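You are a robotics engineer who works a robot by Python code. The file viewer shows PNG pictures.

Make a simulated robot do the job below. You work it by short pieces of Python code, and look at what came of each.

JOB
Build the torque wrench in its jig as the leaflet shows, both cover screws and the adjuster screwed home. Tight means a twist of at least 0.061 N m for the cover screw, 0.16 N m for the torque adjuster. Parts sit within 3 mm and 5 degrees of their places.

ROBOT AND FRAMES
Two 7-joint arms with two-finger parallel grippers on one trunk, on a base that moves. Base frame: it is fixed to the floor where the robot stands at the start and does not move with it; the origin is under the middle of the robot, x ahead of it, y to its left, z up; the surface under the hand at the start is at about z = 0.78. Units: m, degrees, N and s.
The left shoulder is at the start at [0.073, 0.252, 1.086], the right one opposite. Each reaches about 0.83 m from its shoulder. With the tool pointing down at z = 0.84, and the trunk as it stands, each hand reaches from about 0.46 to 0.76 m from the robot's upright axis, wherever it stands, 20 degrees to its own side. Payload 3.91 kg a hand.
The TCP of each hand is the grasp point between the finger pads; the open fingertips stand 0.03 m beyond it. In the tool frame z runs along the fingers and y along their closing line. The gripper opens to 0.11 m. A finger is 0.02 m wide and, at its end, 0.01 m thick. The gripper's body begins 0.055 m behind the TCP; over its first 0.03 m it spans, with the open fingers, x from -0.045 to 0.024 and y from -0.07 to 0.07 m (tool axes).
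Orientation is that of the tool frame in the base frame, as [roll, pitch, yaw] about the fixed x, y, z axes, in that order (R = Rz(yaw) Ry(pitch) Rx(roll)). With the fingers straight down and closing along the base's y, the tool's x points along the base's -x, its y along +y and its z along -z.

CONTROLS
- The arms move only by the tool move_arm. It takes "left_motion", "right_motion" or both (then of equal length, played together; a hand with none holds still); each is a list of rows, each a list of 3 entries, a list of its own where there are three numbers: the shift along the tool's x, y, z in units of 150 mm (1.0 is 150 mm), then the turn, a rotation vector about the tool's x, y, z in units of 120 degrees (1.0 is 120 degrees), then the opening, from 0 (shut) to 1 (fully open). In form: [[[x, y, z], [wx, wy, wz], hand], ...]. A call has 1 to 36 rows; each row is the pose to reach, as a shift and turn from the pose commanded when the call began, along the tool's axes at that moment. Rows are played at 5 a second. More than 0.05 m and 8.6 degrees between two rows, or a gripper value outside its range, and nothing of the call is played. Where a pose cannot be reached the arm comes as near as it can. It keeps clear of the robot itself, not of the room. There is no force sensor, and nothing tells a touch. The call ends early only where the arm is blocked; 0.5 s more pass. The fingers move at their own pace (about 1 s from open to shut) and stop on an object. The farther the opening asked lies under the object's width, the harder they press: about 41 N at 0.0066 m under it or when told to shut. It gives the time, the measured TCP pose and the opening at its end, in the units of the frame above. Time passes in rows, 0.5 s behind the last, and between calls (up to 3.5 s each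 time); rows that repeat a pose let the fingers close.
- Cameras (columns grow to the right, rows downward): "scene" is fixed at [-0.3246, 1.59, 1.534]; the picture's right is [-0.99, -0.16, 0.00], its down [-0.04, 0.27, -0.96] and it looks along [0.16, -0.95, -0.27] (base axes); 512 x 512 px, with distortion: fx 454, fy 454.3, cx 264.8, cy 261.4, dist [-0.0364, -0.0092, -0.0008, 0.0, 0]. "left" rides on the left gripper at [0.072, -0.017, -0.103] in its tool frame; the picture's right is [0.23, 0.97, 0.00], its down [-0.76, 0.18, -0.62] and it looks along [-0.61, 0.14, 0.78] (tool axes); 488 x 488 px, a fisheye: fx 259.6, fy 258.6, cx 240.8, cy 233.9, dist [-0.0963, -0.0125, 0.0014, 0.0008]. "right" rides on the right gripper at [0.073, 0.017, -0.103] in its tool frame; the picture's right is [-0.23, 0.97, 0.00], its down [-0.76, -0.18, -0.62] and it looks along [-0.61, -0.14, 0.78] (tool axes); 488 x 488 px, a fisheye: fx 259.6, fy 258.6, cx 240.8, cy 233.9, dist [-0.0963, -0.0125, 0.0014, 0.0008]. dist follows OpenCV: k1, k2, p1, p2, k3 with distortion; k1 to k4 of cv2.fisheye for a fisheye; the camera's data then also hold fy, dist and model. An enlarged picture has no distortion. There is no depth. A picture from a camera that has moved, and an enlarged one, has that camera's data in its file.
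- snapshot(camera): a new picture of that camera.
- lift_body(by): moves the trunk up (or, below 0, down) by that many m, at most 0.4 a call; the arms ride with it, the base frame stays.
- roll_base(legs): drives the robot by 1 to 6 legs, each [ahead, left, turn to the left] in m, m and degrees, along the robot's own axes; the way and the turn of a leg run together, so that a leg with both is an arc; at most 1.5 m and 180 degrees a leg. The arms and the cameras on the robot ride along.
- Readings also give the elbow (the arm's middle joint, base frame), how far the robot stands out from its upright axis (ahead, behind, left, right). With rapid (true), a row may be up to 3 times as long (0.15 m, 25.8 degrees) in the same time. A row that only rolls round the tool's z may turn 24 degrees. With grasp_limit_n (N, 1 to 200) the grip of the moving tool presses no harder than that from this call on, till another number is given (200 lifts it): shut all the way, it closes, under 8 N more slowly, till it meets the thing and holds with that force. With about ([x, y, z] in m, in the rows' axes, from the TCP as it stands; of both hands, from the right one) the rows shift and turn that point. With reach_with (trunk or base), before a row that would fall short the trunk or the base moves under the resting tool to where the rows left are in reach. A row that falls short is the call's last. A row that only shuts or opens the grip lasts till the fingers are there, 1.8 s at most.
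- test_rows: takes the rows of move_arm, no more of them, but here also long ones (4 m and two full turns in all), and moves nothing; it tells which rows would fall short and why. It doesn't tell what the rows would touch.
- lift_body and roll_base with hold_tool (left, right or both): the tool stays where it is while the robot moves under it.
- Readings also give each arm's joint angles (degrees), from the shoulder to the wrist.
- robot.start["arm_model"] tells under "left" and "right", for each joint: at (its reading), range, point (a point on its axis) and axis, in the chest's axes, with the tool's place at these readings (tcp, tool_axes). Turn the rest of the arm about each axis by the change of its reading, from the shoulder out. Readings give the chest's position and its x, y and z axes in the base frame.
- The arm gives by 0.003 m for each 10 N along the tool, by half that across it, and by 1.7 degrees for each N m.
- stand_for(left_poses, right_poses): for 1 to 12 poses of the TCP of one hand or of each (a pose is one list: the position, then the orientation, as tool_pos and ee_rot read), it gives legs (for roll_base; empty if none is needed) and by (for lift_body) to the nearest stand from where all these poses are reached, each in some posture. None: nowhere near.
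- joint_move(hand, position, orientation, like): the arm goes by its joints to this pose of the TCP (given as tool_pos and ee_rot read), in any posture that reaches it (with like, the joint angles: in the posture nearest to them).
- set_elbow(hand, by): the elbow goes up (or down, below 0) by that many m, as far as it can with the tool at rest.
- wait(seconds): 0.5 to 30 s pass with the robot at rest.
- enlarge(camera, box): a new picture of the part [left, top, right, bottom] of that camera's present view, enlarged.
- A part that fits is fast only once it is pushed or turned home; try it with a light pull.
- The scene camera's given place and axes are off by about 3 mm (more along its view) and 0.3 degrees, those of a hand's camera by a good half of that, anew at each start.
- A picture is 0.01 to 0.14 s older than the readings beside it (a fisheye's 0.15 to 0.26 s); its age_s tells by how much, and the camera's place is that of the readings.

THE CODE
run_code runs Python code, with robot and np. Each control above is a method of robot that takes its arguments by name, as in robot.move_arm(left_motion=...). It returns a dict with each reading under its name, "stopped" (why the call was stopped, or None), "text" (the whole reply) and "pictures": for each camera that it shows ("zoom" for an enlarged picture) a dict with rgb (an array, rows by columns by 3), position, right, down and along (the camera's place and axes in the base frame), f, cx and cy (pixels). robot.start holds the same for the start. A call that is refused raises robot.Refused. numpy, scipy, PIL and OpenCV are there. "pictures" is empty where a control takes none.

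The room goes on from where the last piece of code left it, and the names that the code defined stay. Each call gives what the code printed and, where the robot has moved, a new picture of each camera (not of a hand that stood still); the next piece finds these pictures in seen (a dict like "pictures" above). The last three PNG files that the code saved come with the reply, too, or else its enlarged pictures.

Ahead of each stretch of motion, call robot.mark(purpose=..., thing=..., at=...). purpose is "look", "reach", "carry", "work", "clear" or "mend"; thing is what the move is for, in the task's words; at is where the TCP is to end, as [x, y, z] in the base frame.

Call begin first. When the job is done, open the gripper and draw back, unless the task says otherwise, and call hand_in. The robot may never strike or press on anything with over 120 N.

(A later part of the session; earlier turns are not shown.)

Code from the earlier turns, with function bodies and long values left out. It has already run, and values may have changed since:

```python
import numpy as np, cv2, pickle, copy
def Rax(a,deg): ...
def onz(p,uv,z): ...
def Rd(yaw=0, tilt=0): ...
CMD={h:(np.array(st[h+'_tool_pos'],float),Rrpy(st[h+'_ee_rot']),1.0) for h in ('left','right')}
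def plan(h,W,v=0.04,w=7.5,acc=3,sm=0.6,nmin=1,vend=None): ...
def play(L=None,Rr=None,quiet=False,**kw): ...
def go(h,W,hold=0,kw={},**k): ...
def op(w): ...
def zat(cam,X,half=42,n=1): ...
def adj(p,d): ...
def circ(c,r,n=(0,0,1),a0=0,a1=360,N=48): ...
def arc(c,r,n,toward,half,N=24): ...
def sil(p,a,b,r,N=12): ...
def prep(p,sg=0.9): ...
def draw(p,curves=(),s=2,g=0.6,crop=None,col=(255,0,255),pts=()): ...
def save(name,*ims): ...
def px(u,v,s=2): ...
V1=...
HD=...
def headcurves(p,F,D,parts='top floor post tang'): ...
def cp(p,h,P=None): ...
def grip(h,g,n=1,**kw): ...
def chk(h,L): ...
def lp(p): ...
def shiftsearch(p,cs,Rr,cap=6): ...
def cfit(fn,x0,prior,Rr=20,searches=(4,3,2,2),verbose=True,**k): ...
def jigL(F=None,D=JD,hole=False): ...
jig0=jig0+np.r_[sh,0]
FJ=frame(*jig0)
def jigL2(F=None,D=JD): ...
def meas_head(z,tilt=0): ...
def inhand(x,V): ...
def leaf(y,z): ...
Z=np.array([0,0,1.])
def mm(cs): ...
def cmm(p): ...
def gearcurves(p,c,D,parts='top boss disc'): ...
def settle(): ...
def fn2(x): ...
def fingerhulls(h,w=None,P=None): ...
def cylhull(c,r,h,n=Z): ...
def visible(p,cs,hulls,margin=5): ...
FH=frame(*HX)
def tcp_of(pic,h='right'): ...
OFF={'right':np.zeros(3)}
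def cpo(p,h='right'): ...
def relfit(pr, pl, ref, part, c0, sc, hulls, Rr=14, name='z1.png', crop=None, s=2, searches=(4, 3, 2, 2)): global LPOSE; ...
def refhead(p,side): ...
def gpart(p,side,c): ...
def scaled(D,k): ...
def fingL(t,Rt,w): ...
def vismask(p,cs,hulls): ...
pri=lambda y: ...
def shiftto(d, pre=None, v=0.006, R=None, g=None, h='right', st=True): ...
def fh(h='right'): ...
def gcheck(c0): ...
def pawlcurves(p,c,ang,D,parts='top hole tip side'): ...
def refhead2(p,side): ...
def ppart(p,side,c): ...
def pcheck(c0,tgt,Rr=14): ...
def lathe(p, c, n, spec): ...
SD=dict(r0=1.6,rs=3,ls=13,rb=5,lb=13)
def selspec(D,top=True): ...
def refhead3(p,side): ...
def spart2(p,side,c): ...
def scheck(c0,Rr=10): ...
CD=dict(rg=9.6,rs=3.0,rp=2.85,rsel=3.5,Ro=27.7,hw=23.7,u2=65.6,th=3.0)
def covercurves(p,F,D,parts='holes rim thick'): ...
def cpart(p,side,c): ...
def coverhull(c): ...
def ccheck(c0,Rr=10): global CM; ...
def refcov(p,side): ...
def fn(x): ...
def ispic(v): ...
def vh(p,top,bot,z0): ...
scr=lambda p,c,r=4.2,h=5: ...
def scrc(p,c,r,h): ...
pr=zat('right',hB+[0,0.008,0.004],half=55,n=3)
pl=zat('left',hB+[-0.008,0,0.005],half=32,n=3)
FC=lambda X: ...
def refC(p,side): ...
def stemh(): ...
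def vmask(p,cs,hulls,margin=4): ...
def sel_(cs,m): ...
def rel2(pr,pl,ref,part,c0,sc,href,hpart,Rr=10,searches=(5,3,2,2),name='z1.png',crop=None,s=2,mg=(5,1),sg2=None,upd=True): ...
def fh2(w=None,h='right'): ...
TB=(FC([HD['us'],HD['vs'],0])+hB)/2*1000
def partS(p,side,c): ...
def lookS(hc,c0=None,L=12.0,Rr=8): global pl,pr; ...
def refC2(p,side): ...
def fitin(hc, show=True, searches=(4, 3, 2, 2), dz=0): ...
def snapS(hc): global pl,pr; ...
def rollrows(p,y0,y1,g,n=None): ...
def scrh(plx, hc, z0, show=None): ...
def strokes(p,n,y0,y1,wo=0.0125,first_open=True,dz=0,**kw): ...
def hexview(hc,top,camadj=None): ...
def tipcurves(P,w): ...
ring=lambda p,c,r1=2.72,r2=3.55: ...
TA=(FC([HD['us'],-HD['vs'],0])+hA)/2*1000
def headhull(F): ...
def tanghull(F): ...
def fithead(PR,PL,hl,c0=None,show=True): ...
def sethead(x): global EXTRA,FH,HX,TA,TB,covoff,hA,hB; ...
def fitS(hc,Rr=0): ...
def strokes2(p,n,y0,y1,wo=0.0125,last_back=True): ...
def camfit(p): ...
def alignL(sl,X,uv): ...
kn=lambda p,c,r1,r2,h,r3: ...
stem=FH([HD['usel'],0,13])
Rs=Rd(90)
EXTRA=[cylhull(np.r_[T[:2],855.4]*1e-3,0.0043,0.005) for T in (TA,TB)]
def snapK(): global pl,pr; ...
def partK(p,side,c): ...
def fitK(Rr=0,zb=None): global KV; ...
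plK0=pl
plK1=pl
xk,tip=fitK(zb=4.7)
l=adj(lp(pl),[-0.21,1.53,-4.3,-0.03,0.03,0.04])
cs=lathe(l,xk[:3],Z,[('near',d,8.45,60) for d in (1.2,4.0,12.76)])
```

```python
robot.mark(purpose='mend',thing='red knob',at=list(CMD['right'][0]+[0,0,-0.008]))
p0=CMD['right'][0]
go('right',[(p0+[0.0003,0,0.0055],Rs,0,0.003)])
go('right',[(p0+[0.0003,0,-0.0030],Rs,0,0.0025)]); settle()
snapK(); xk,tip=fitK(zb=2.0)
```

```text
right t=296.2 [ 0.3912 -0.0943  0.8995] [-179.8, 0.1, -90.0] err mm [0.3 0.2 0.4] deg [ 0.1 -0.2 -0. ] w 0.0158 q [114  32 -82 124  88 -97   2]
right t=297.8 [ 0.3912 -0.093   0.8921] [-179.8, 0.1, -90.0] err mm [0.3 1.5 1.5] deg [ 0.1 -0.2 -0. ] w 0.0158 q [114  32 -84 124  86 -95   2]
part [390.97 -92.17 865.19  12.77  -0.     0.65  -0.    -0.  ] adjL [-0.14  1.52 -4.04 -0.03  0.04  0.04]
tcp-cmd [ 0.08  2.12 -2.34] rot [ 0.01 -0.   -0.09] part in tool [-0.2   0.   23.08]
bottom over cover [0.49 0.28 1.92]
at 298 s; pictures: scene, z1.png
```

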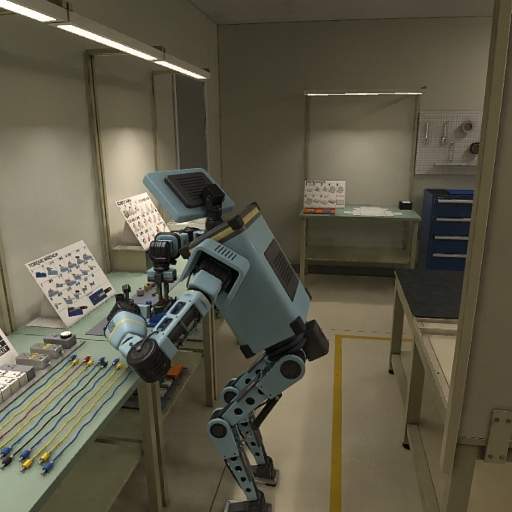

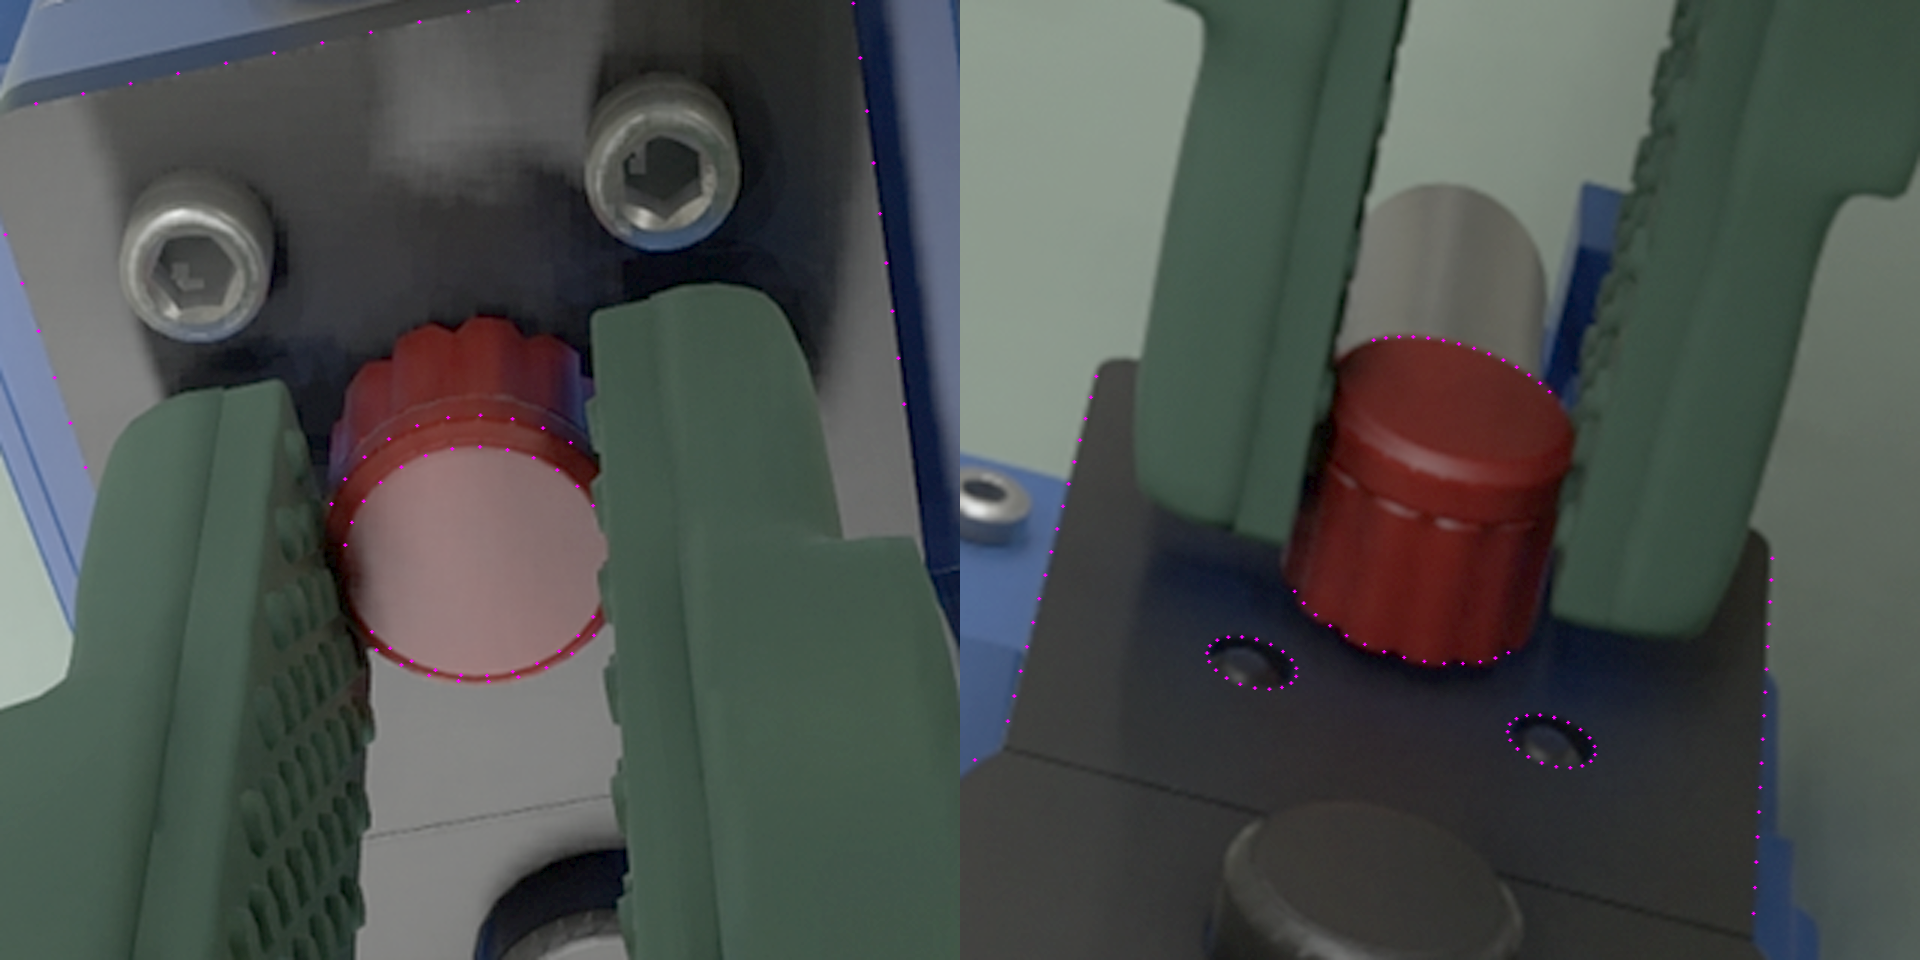

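```python
shiftto([-0.2,-0.15,-1.3],v=0.001)
snapK(); xk,tip=fitK(zb=1.2)
```

```text
right t=299.0 [ 0.3912 -0.093   0.8919] [-179.8, 0.1, -90.0] err mm [0.5 1.6 2.6] deg [ 0.1 -0.2 -0. ] w 0.0158 q [114  32 -84 124  86 -95   2]
part [390.83 -92.23 864.8   12.77  -0.1    0.69   0.     0.  ] adjL [-0.14  1.41 -4.09 -0.03  0.04  0.03]
tcp-cmd [ 0.18  2.23 -1.54] rot [ 0.01  0.01 -0.09] part in tool [-0.18  0.03 22.97]
bottom over cover [0.37 0.21 1.53]
at 300 s; pictures: scene, z1.png
```

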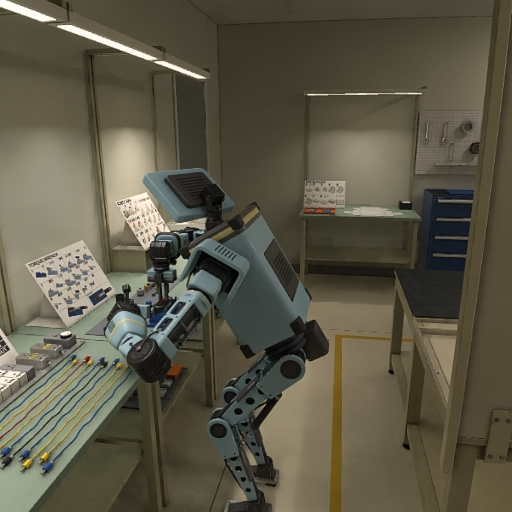

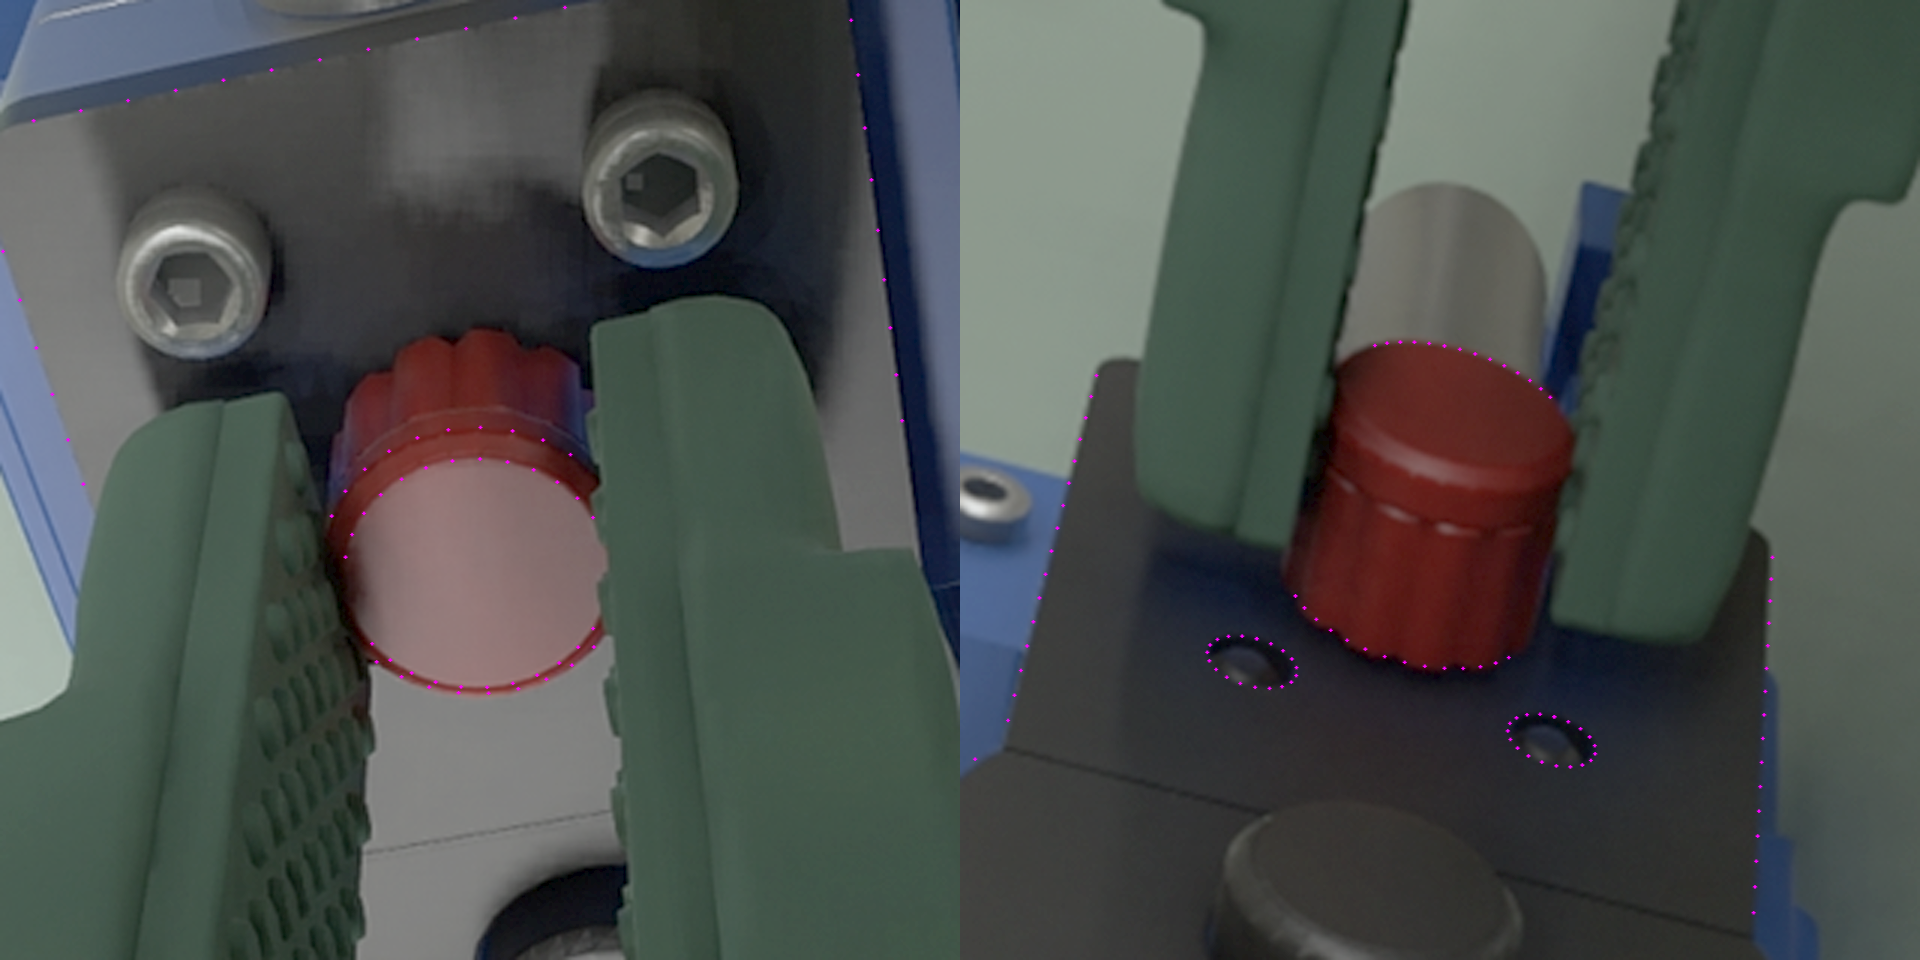

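```python
robot.mark(purpose='work',thing='red knob',at=list(CMD['right'][0]+[0,0,-0.0045]))
shiftto([0,0,-5.0],v=0.002)
snapK(); xk,tip=fitK(zb=0.7)
dfl=OFF['right'][2]*1000+2.75; print('deflection',dfl)
shiftto([0,0,dfl-0.5],v=0.003,st=False)
p0=CMD['right'][0]
play(None,[(p0,Rs,0)]*3,grasp_limit_n=1.2)
shiftto([0,0,3.0],v=0.002)
snapK(); OFF['right'][2]=-0.0029
c0=np.r_[xk[:3]+[0,0,0.5],12.76,0,0.5,0,0]
x=rel2(pr,pl,refC,partK,c0,[2,2,1.0,0.05,1,1,0.5,0.1],fh2()+stemh()+EXTRA+[cylhull(c0[:3]*1e-3,0.0088,0.012)],fh2(),Rr=0,searches=(7,4,2,2),crop=(stem+[0,0.0,0.0],160),s=3); print('bottom',x[2]-x[3]-850.5)
```

```text
right t=300.7 [ 0.3908 -0.0936  0.8892] [-179.8, 0.0, -90.0] err mm [0.1 1.  4.9] deg [-0.  -0.2  0. ] w 0.0158 q [114  32 -84 124  86 -95   2]
part [390.68 -92.36 863.97  12.77  -0.03   0.61  -0.    -0.  ] adjL [ 0.32  1.46 -4.12 -0.03  0.05  0.04]
tcp-cmd [-0.03  2.07  2.87] rot [-0.    0.01 -0.07] part in tool [-0.22 -0.03 23.2 ]
bottom over cover [0.21 0.1  0.71]
deflection 5.6196086064733395
right t=302.1 [ 0.3909 -0.0936  0.8893] [-179.9, 0.0, -90.0] err mm [ 0.2  1.  -0.1] deg [ 0.  -0.1  0. ] w 0.0158 q [114  32 -84 124  86 -95   2]
right t=303.0 [ 0.3909 -0.0936  0.8893] [-179.9, 0.0, -90.0] err mm [ 0.2  1.  -0.1] deg [ 0.  -0.1  0. ] w 0.0166 q [114  32 -84 124  86 -95   2]
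right t=303.9 [ 0.39   -0.0951  0.8911] [-179.9, 0.0, -90.0] err mm [-0.7 -0.5 -1.3] deg [ 0.  -0.1  0. ] w 0.0166 q [114  32 -84 124  86 -95   2]
part [390.61 -91.99 865.6   12.76  -0.04   0.5    0.    -0.  ] adjL [-0.24  1.43 -4.33 -0.03  0.03  0.03]
tcp-cmd [-0.    2.68 -4.12] rot [ 0.01  0.04 -0.09] part in tool [ 0.03  0.05 22.7 ]
bottom 2.338154356521841
at 304 s; pictures: scene, z1.png
```

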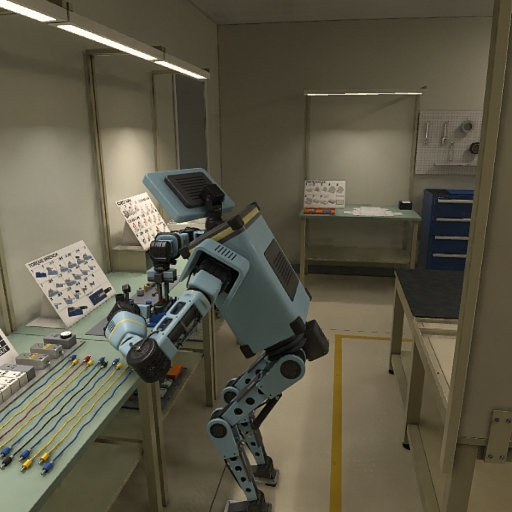

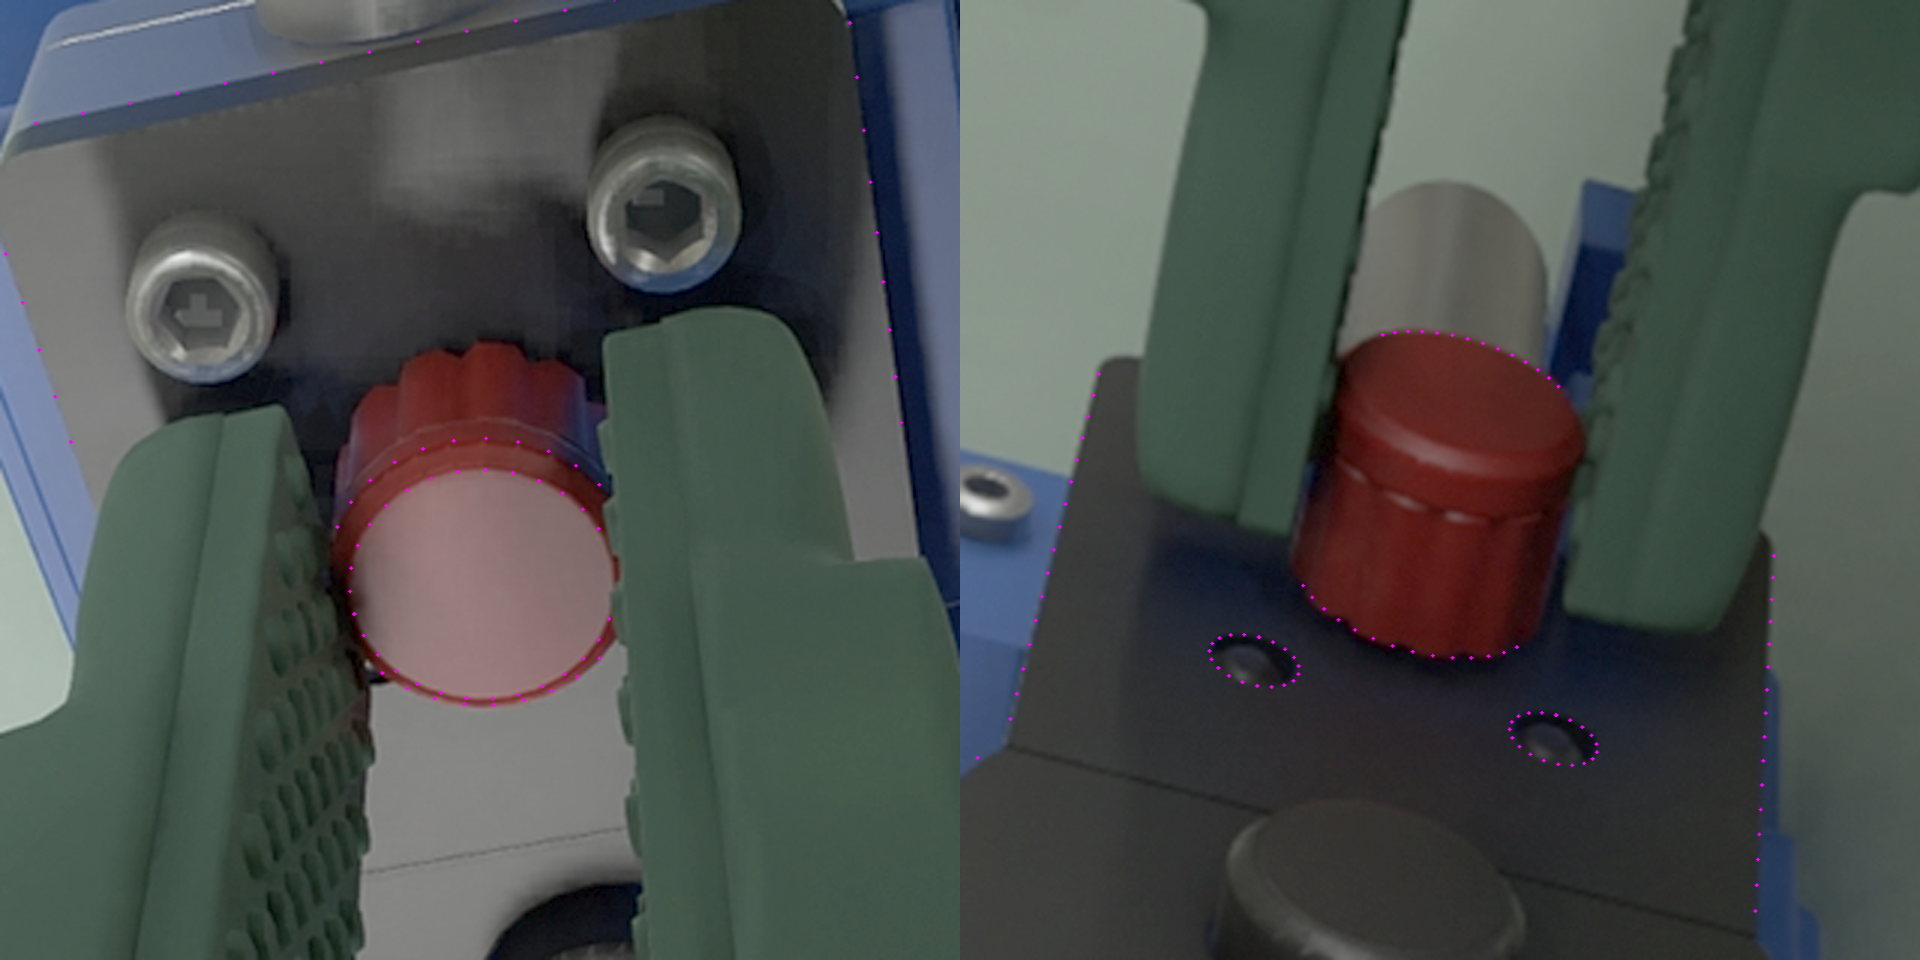

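```python
def fitK2(zb,dz=0):
    global KV
    KV=0; c0=np.r_[stem[:2]*1000+[0.2,0.05],850.5+zb+12.76,12.76,0,0.0,0,0]
    def ref(p,side):
        cs=covercurves(p,FC,CD,'holes rim')
        if side=='right': cs=[c for i,c in enumerate(cs) if i!=7]+headcurves(p,FH,HD,'tang')+[circ(np.r_[T[:2],855.35]*1e-3,0.00275,N=16) for T in (TA,TB)]
        return cs
    x=rel2(pr,pl,ref,partK,c0,[.5,.5,1.0,0.05,1,1,0.5,0.1],fh2()+stemh()+[cylhull(c0[:3]*1e-3,0.0088,0.012)],fh2(),Rr=0,searches=(6,4,2,2),crop=(stem+[0,0.0,0.0],160),s=3); print('bottom',x[2]-x[3]-850.5); return x
OFF['right']=np.array([0,1.8,-3.3])*1e-3
x=fitK2(2.0)
robot.mark(purpose='clear',thing='red knob',at=list(CMD['right'][0]+[0,0,0.02]))
grip('right',op(0.022),grasp_limit_n=40); settle(); snapK(); OFF['right']=np.array([0,1.8,-2.8])*1e-3; x=fitK2(1.0)
```

```text
part [390.61 -93.06 865.11  12.77  -0.05   0.26  -0.    -0.  ] adjL [-0.25  1.37 -4.23 -0.03  0.03  0.03]
tcp-cmd [-0.09  1.38 -4.19] rot [-0.03 -0.01 -0.06] part in tool [-0.21 -0.01 23.12]
bottom 1.8433017311064077
right t=305.0 [ 0.3902 -0.0943  0.8916] [-179.9, 0.0, -90.0] err mm [-0.5  0.3 -0.8] deg [ 0.  -0.1  0. ] w 0.0226 q [114  32 -84 124  86 -95   2]
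part [390.58 -92.98 864.1   12.77  -0.02   0.4    0.     0.  ] adjL [-0.14  1.41 -4.01 -0.02  0.02  0.02]
tcp-cmd [-0.07  1.36 -2.95] rot [ 0.   -0.03 -0.04] part in tool [-0.3   0.04 25.38]
bottom 0.8310825991819684
at 306 s; pictures: scene, right, z1.png
```

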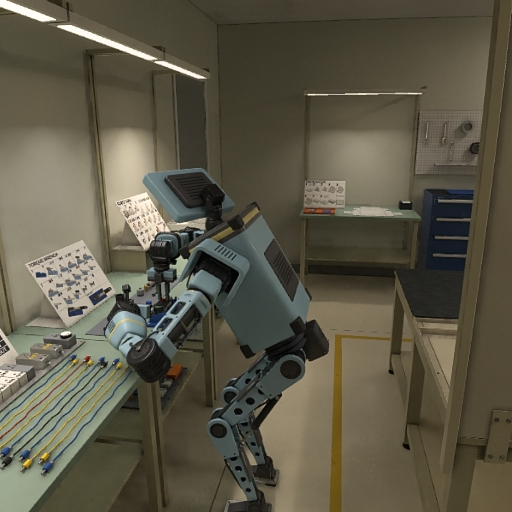

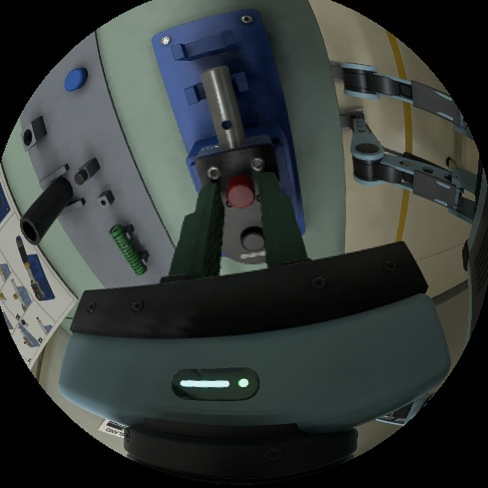

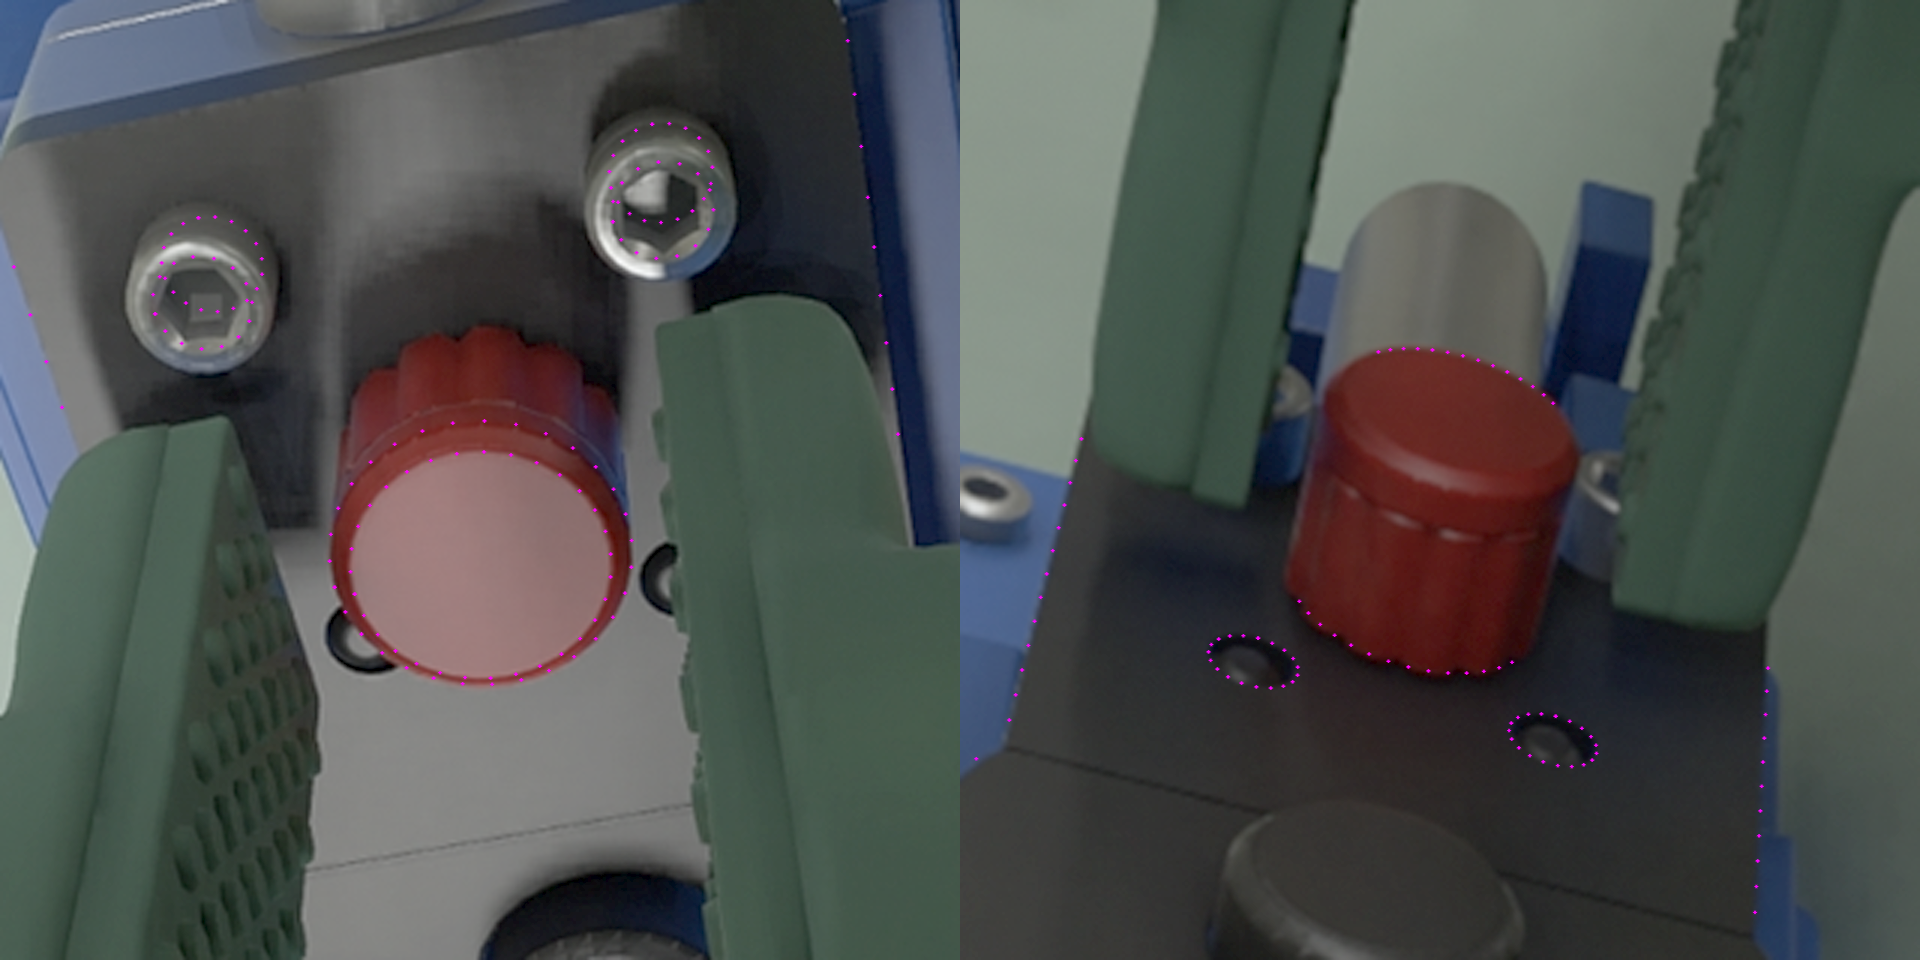

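```python
OFF['right']=np.array([-0.1,1.7,-2.8])*1e-3
Rj=Rd(jig0[3]+180); c=FJ([86,0.2,0]); tgt=np.r_[c[:2]-OFF['right'][:2],0.867]
robot.mark(purpose='mend',thing='head (straighten it in the jig)',at=list(tgt))
p0=CMD['right'][0]
W=[(p0+[0,-0.008,0.004],Rs,op(0.024),0.012),(np.r_[tgt[0],tgt[1]+0.001,0.895],Rj,op(0.028),0.025),(tgt,Rj,op(0.026),0.015)]
go('right',W,sm=0.25)
grip('right',0,grasp_limit_n=25); settle()
pl2=zat('left',[0.39,-0.10,0.835],half=60,n=3); pr2=zat('right',[0.39,-0.16,0.835],half=80,n=3)
EXTRA=[cylhull(np.r_[T[:2],855.4]*1e-3,0.0043,0.005) for T in (TA,TB)]+[cylhull(stem+[0,0,0.0046],0.009,0.0135)]
x,off=fithead([pr2],[pl2],fh()+EXTRA,c0=[390.7,-50.8,-89.7])
```

```text
right t=307.4 [ 0.391  -0.139   0.8669] [-179.9, 0.2, -89.5] err mm [-0.5 -0.9 -0.1] deg [ 0.2  -0.1   0.12] w 0.0264 q [110  40 -85 127  83 -94  -4]
right t=308.2 [ 0.3908 -0.1391  0.867 ] [-180.0, 0.2, -89.6] err mm [-0.7 -1.   0. ] deg [0.2  0.   0.02] w 0.0167 q [110  40 -85 127  83 -94  -4]
fit [390.92 -51.76 -89.71   0.27  -0.33  -0.03  -0.3   -1.31   0.61   0.03  -0.01   0.02   0.07   0.29  -2.95  -0.02   0.    -0.01] 
 sd [0.42 0.2  0.23 0.3  0.29 0.28 0.34 0.36 0.26 0.14 0.13 0.11 0.47 0.41 0.88 0.07 0.06 0.07] medres 0.08
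tcp-cmd [ 0.06  0.95 -4.13]
at 309 s; pictures: scene, right, z1.png
```

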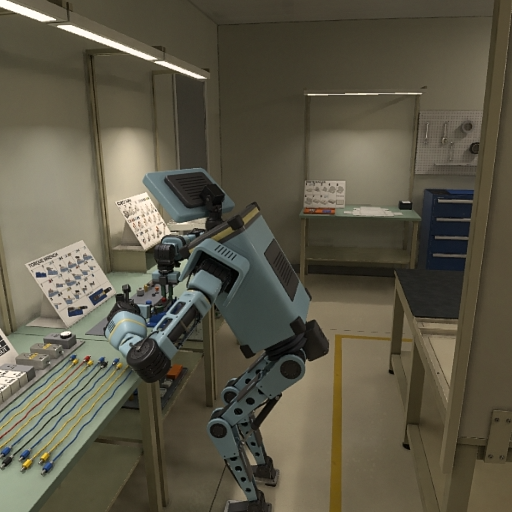

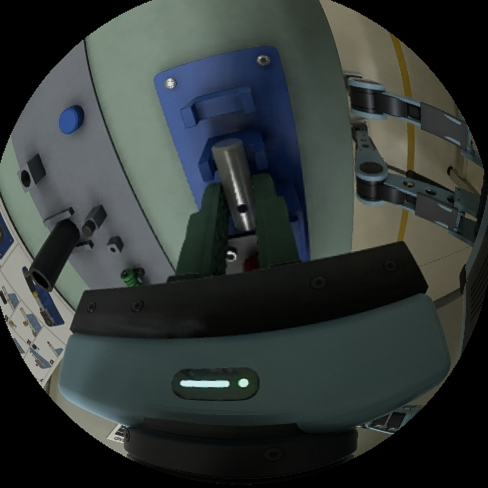

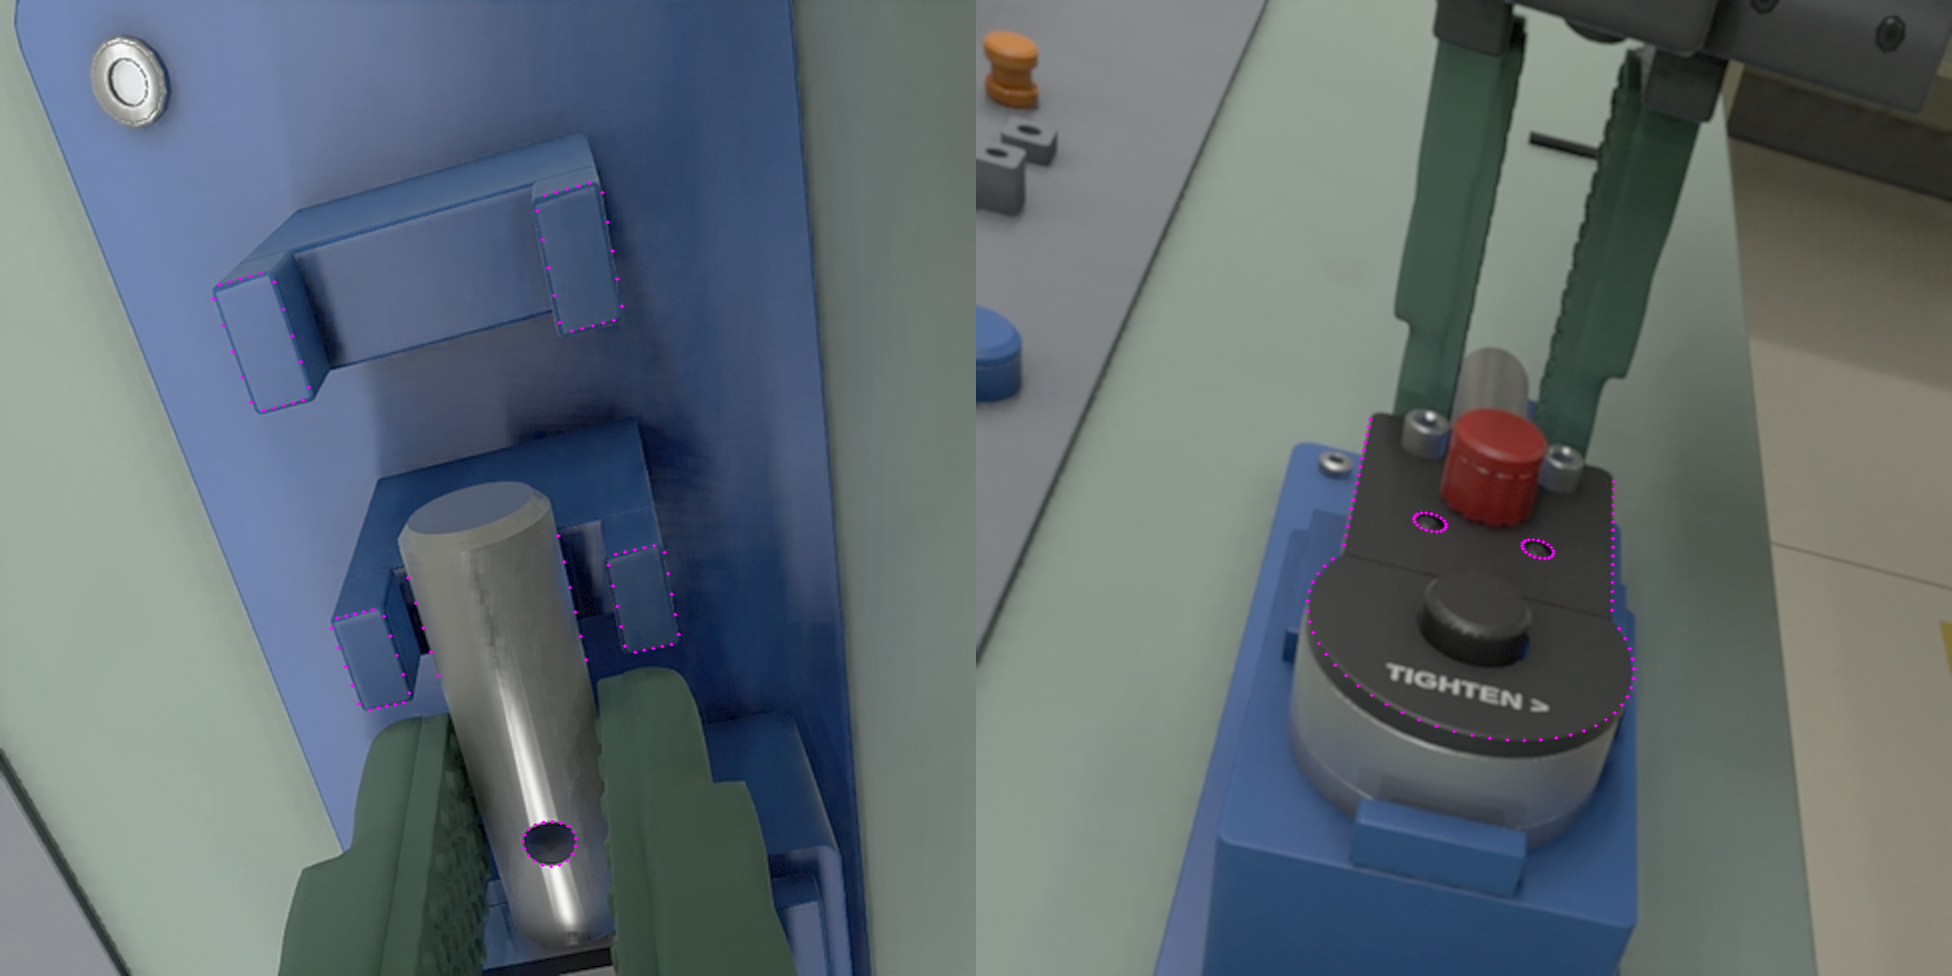

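```python
xh=x.copy(); sethead([x[0],-51.2,x[2]])
robot.mark(purpose='reach',thing='steel tube',at=[0.606,-0.530,0.858])
grip('right',op(0.026),grasp_limit_n=200)
p0=CMD['right'][0]; Rp=Rd(-90); tgt=np.array([0.606,-0.530,0.858])
W=[(p0+[0,0,0.022],Rj,op(0.028),0.02),(p0+[0.012,-0.035,0.042],Rd(75),op(0.03),0.04),(np.array([0.49,-0.35,0.915]),Rd(0),op(0.04),0.045),(np.array([0.595,-0.515,0.895]),Rd(-82),op(0.042),0.045),(tgt,Rp,op(0.042),0.02)]
L=plan('right',W,sm=0.4,w=8); chk('right',L); play(None,L); settle()
t_a=cp(zat('right',[0.606,-0.435,0.812],half=48,n=3),'right'); t_b=cp(zat('right',[0.606,-0.525,0.81],half=48,n=3),'right')
t_l=lp(zat('left',[0.606,-0.50,0.812],half=22,n=5))
save('z1.png',draw(t_a,s=2),draw(t_b,s=2)); save('z2.png',draw(t_l,s=2),draw(V1['tube'],s=2))
```

```text
right t=309.3 [ 0.3907 -0.1391  0.867 ] [-180.0, 0.2, -89.6] err mm [-0.8 -1.   0. ] deg [0.2  0.   0.02] w 0.0255 q [110  40 -85 127  83 -94  -4]
right t=315.4 [ 0.6061 -0.5306  0.8586] [179.7, -0.3, 90.1] err mm [ 0.1 -0.6  0.6] deg [ 0.3 -0.3  0.1] w 0.0416 q [112  52 -79  52  84 -89  89]
Traceback (most recent call last):
  File "code133", line 10, in <module>
    save('z1.png',draw(t_a,s=2),draw(t_b,s=2)); save('z2.png',draw(t_l,s=2),draw(V1['tube'],s=2))
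                                                                            ~~~~^^^^^^^^^^^^^^^^
  File "code16", line 60, in draw
    im=p['rgb']; x0=y0=0
       ~^^^^^^^
TypeError: list indices must be integers or slices, not str
at 316 s; pictures: scene, right, z1.png
```

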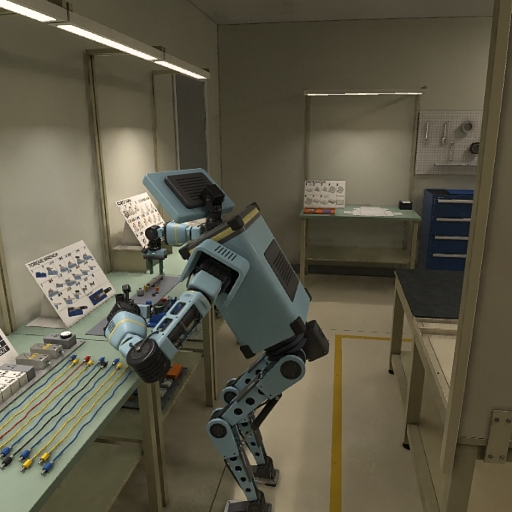

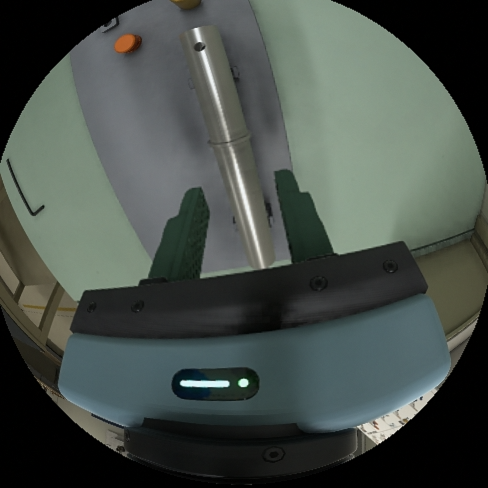

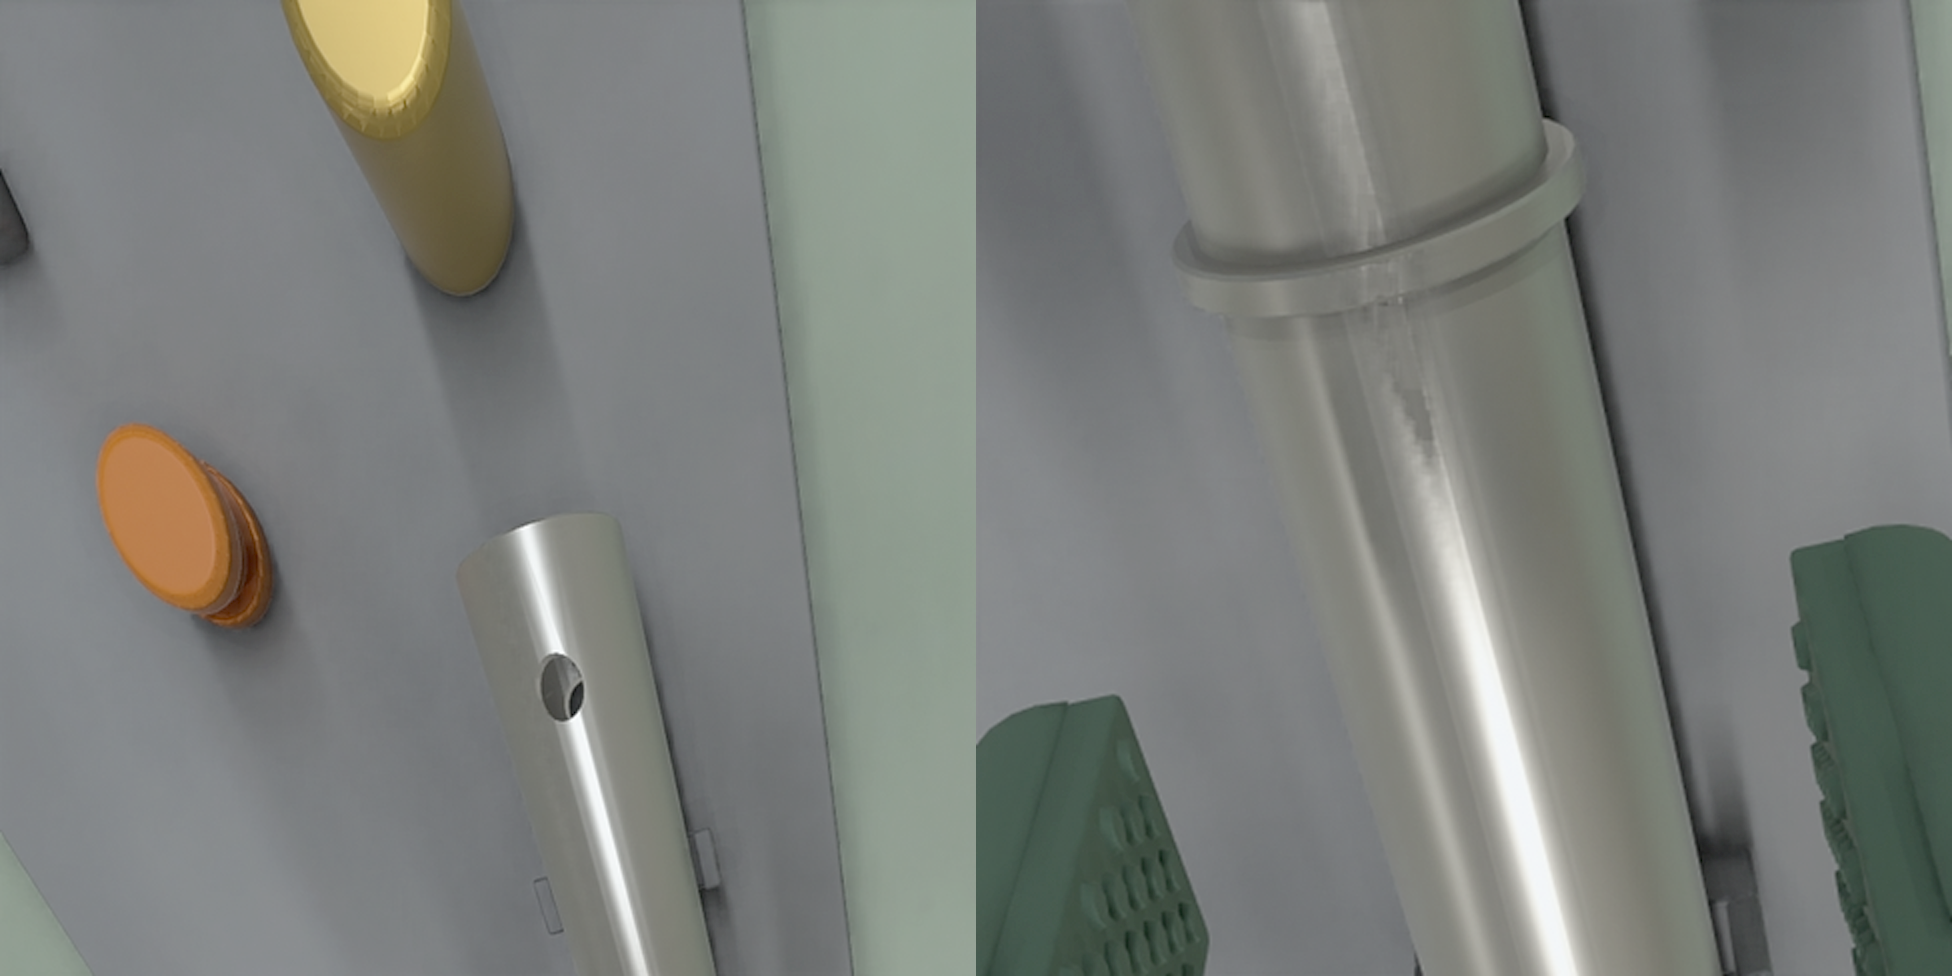

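```python
t_c=cp(zat('right',[0.606,-0.60,0.81],half=40,n=3),'right')
def tframe(x,y,z,yaw,pitch=0,roll=0):
    R=Rax(Z,yaw)@Rax([0,1,0],pitch)@Rax([1,0,0],roll); o=np.array([x,y,z])*1e-3
    F=lambda c: np.asarray(c,float)*1e-3@R.T+o
    F.R=R; F.o=o; return F
TD=dict(R=12.3,uh=15.,rh=3.1,r1=83.,r2=86.,Rr=14.,L=200.,Ri=8.8,Rc=10.3)
EX=np.array([1.,0,0])
def tubecurves(p,F,D,parts='sil hole ring front'):
    cam=(p['position']-F.o)@F.R*1000; pc={'position':cam}; cs=[]; R=D['R']; side=np.array([0,cam[1],cam[2]])
    if 'sil' in parts: cs+=sil(pc,[2,0,0],[D['r1']-6,0,0],R,16)
    if 'sil2' in parts: cs+=sil(pc,[D['r2']+8,0,0],[D['L']-3,0,0],R,20)
    if 'hole' in parts:
        h=circ([D['uh'],0,0],D['rh'],N=20); h[:,2]=np.sqrt(R**2-h[:,1]**2); cs.append(h)
    if 'low' in parts:
        h=circ([D['uh'],0,0],D['rh'],N=20); h[:,2]=-np.sqrt(D['Ri']**2-h[:,1]**2); cs.append(h)
    if 'ring' in parts: cs+=[arc([D['r1'],0,0],D['Rr'],EX,side,70,20),arc([D['r2'],0,0],D['Rr'],EX,side,70,20)]
    if 'front' in parts: cs+=[arc([0.2,0,0],R-0.2,EX,side,70,20)]
    if 'face' in parts: cs+=[circ([0.1,0,0],R-0.15,EX,N=32),circ([0,0,0],D['Rc'],EX,N=32)]
    if 'rear' in parts: cs+=[arc([D['L']-0.2,0,0],R-0.2,EX,side,70,20)]
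    return [F(c) for c in cs]
Hh=onz(t_a,px(562,688),0.816); print(Hh, onz(t_a,px(538,522),0.816),onz(t_b,px(1385-976,256),0.8175),onz(t_b,px(1392-976,300),0.8175))
F0=tframe(Hh[0]*1000,Hh[1]*1000+15,803.7,-90)
save('z1.png',draw(t_a,tubecurves(t_a,F0,TD),s=2),draw(t_b,tubecurves(t_b,F0,TD,'sil sil2 ring'),s=2)); save('z2.png',draw(t_l,tubecurves(t_l,F0,TD,'sil sil2 hole ring face rear'),s=2),draw(t_c,tubecurves(t_c,F0,TD,'sil2 rear'),s=2))
```

```text
[ 0.6051 -0.4363  0.816 ] [ 0.6074 -0.4218  0.816 ] [ 0.6067 -0.5008  0.8175] [ 0.6065 -0.5035  0.8175]
at 316 s; pictures: z1.png, z2.png
```

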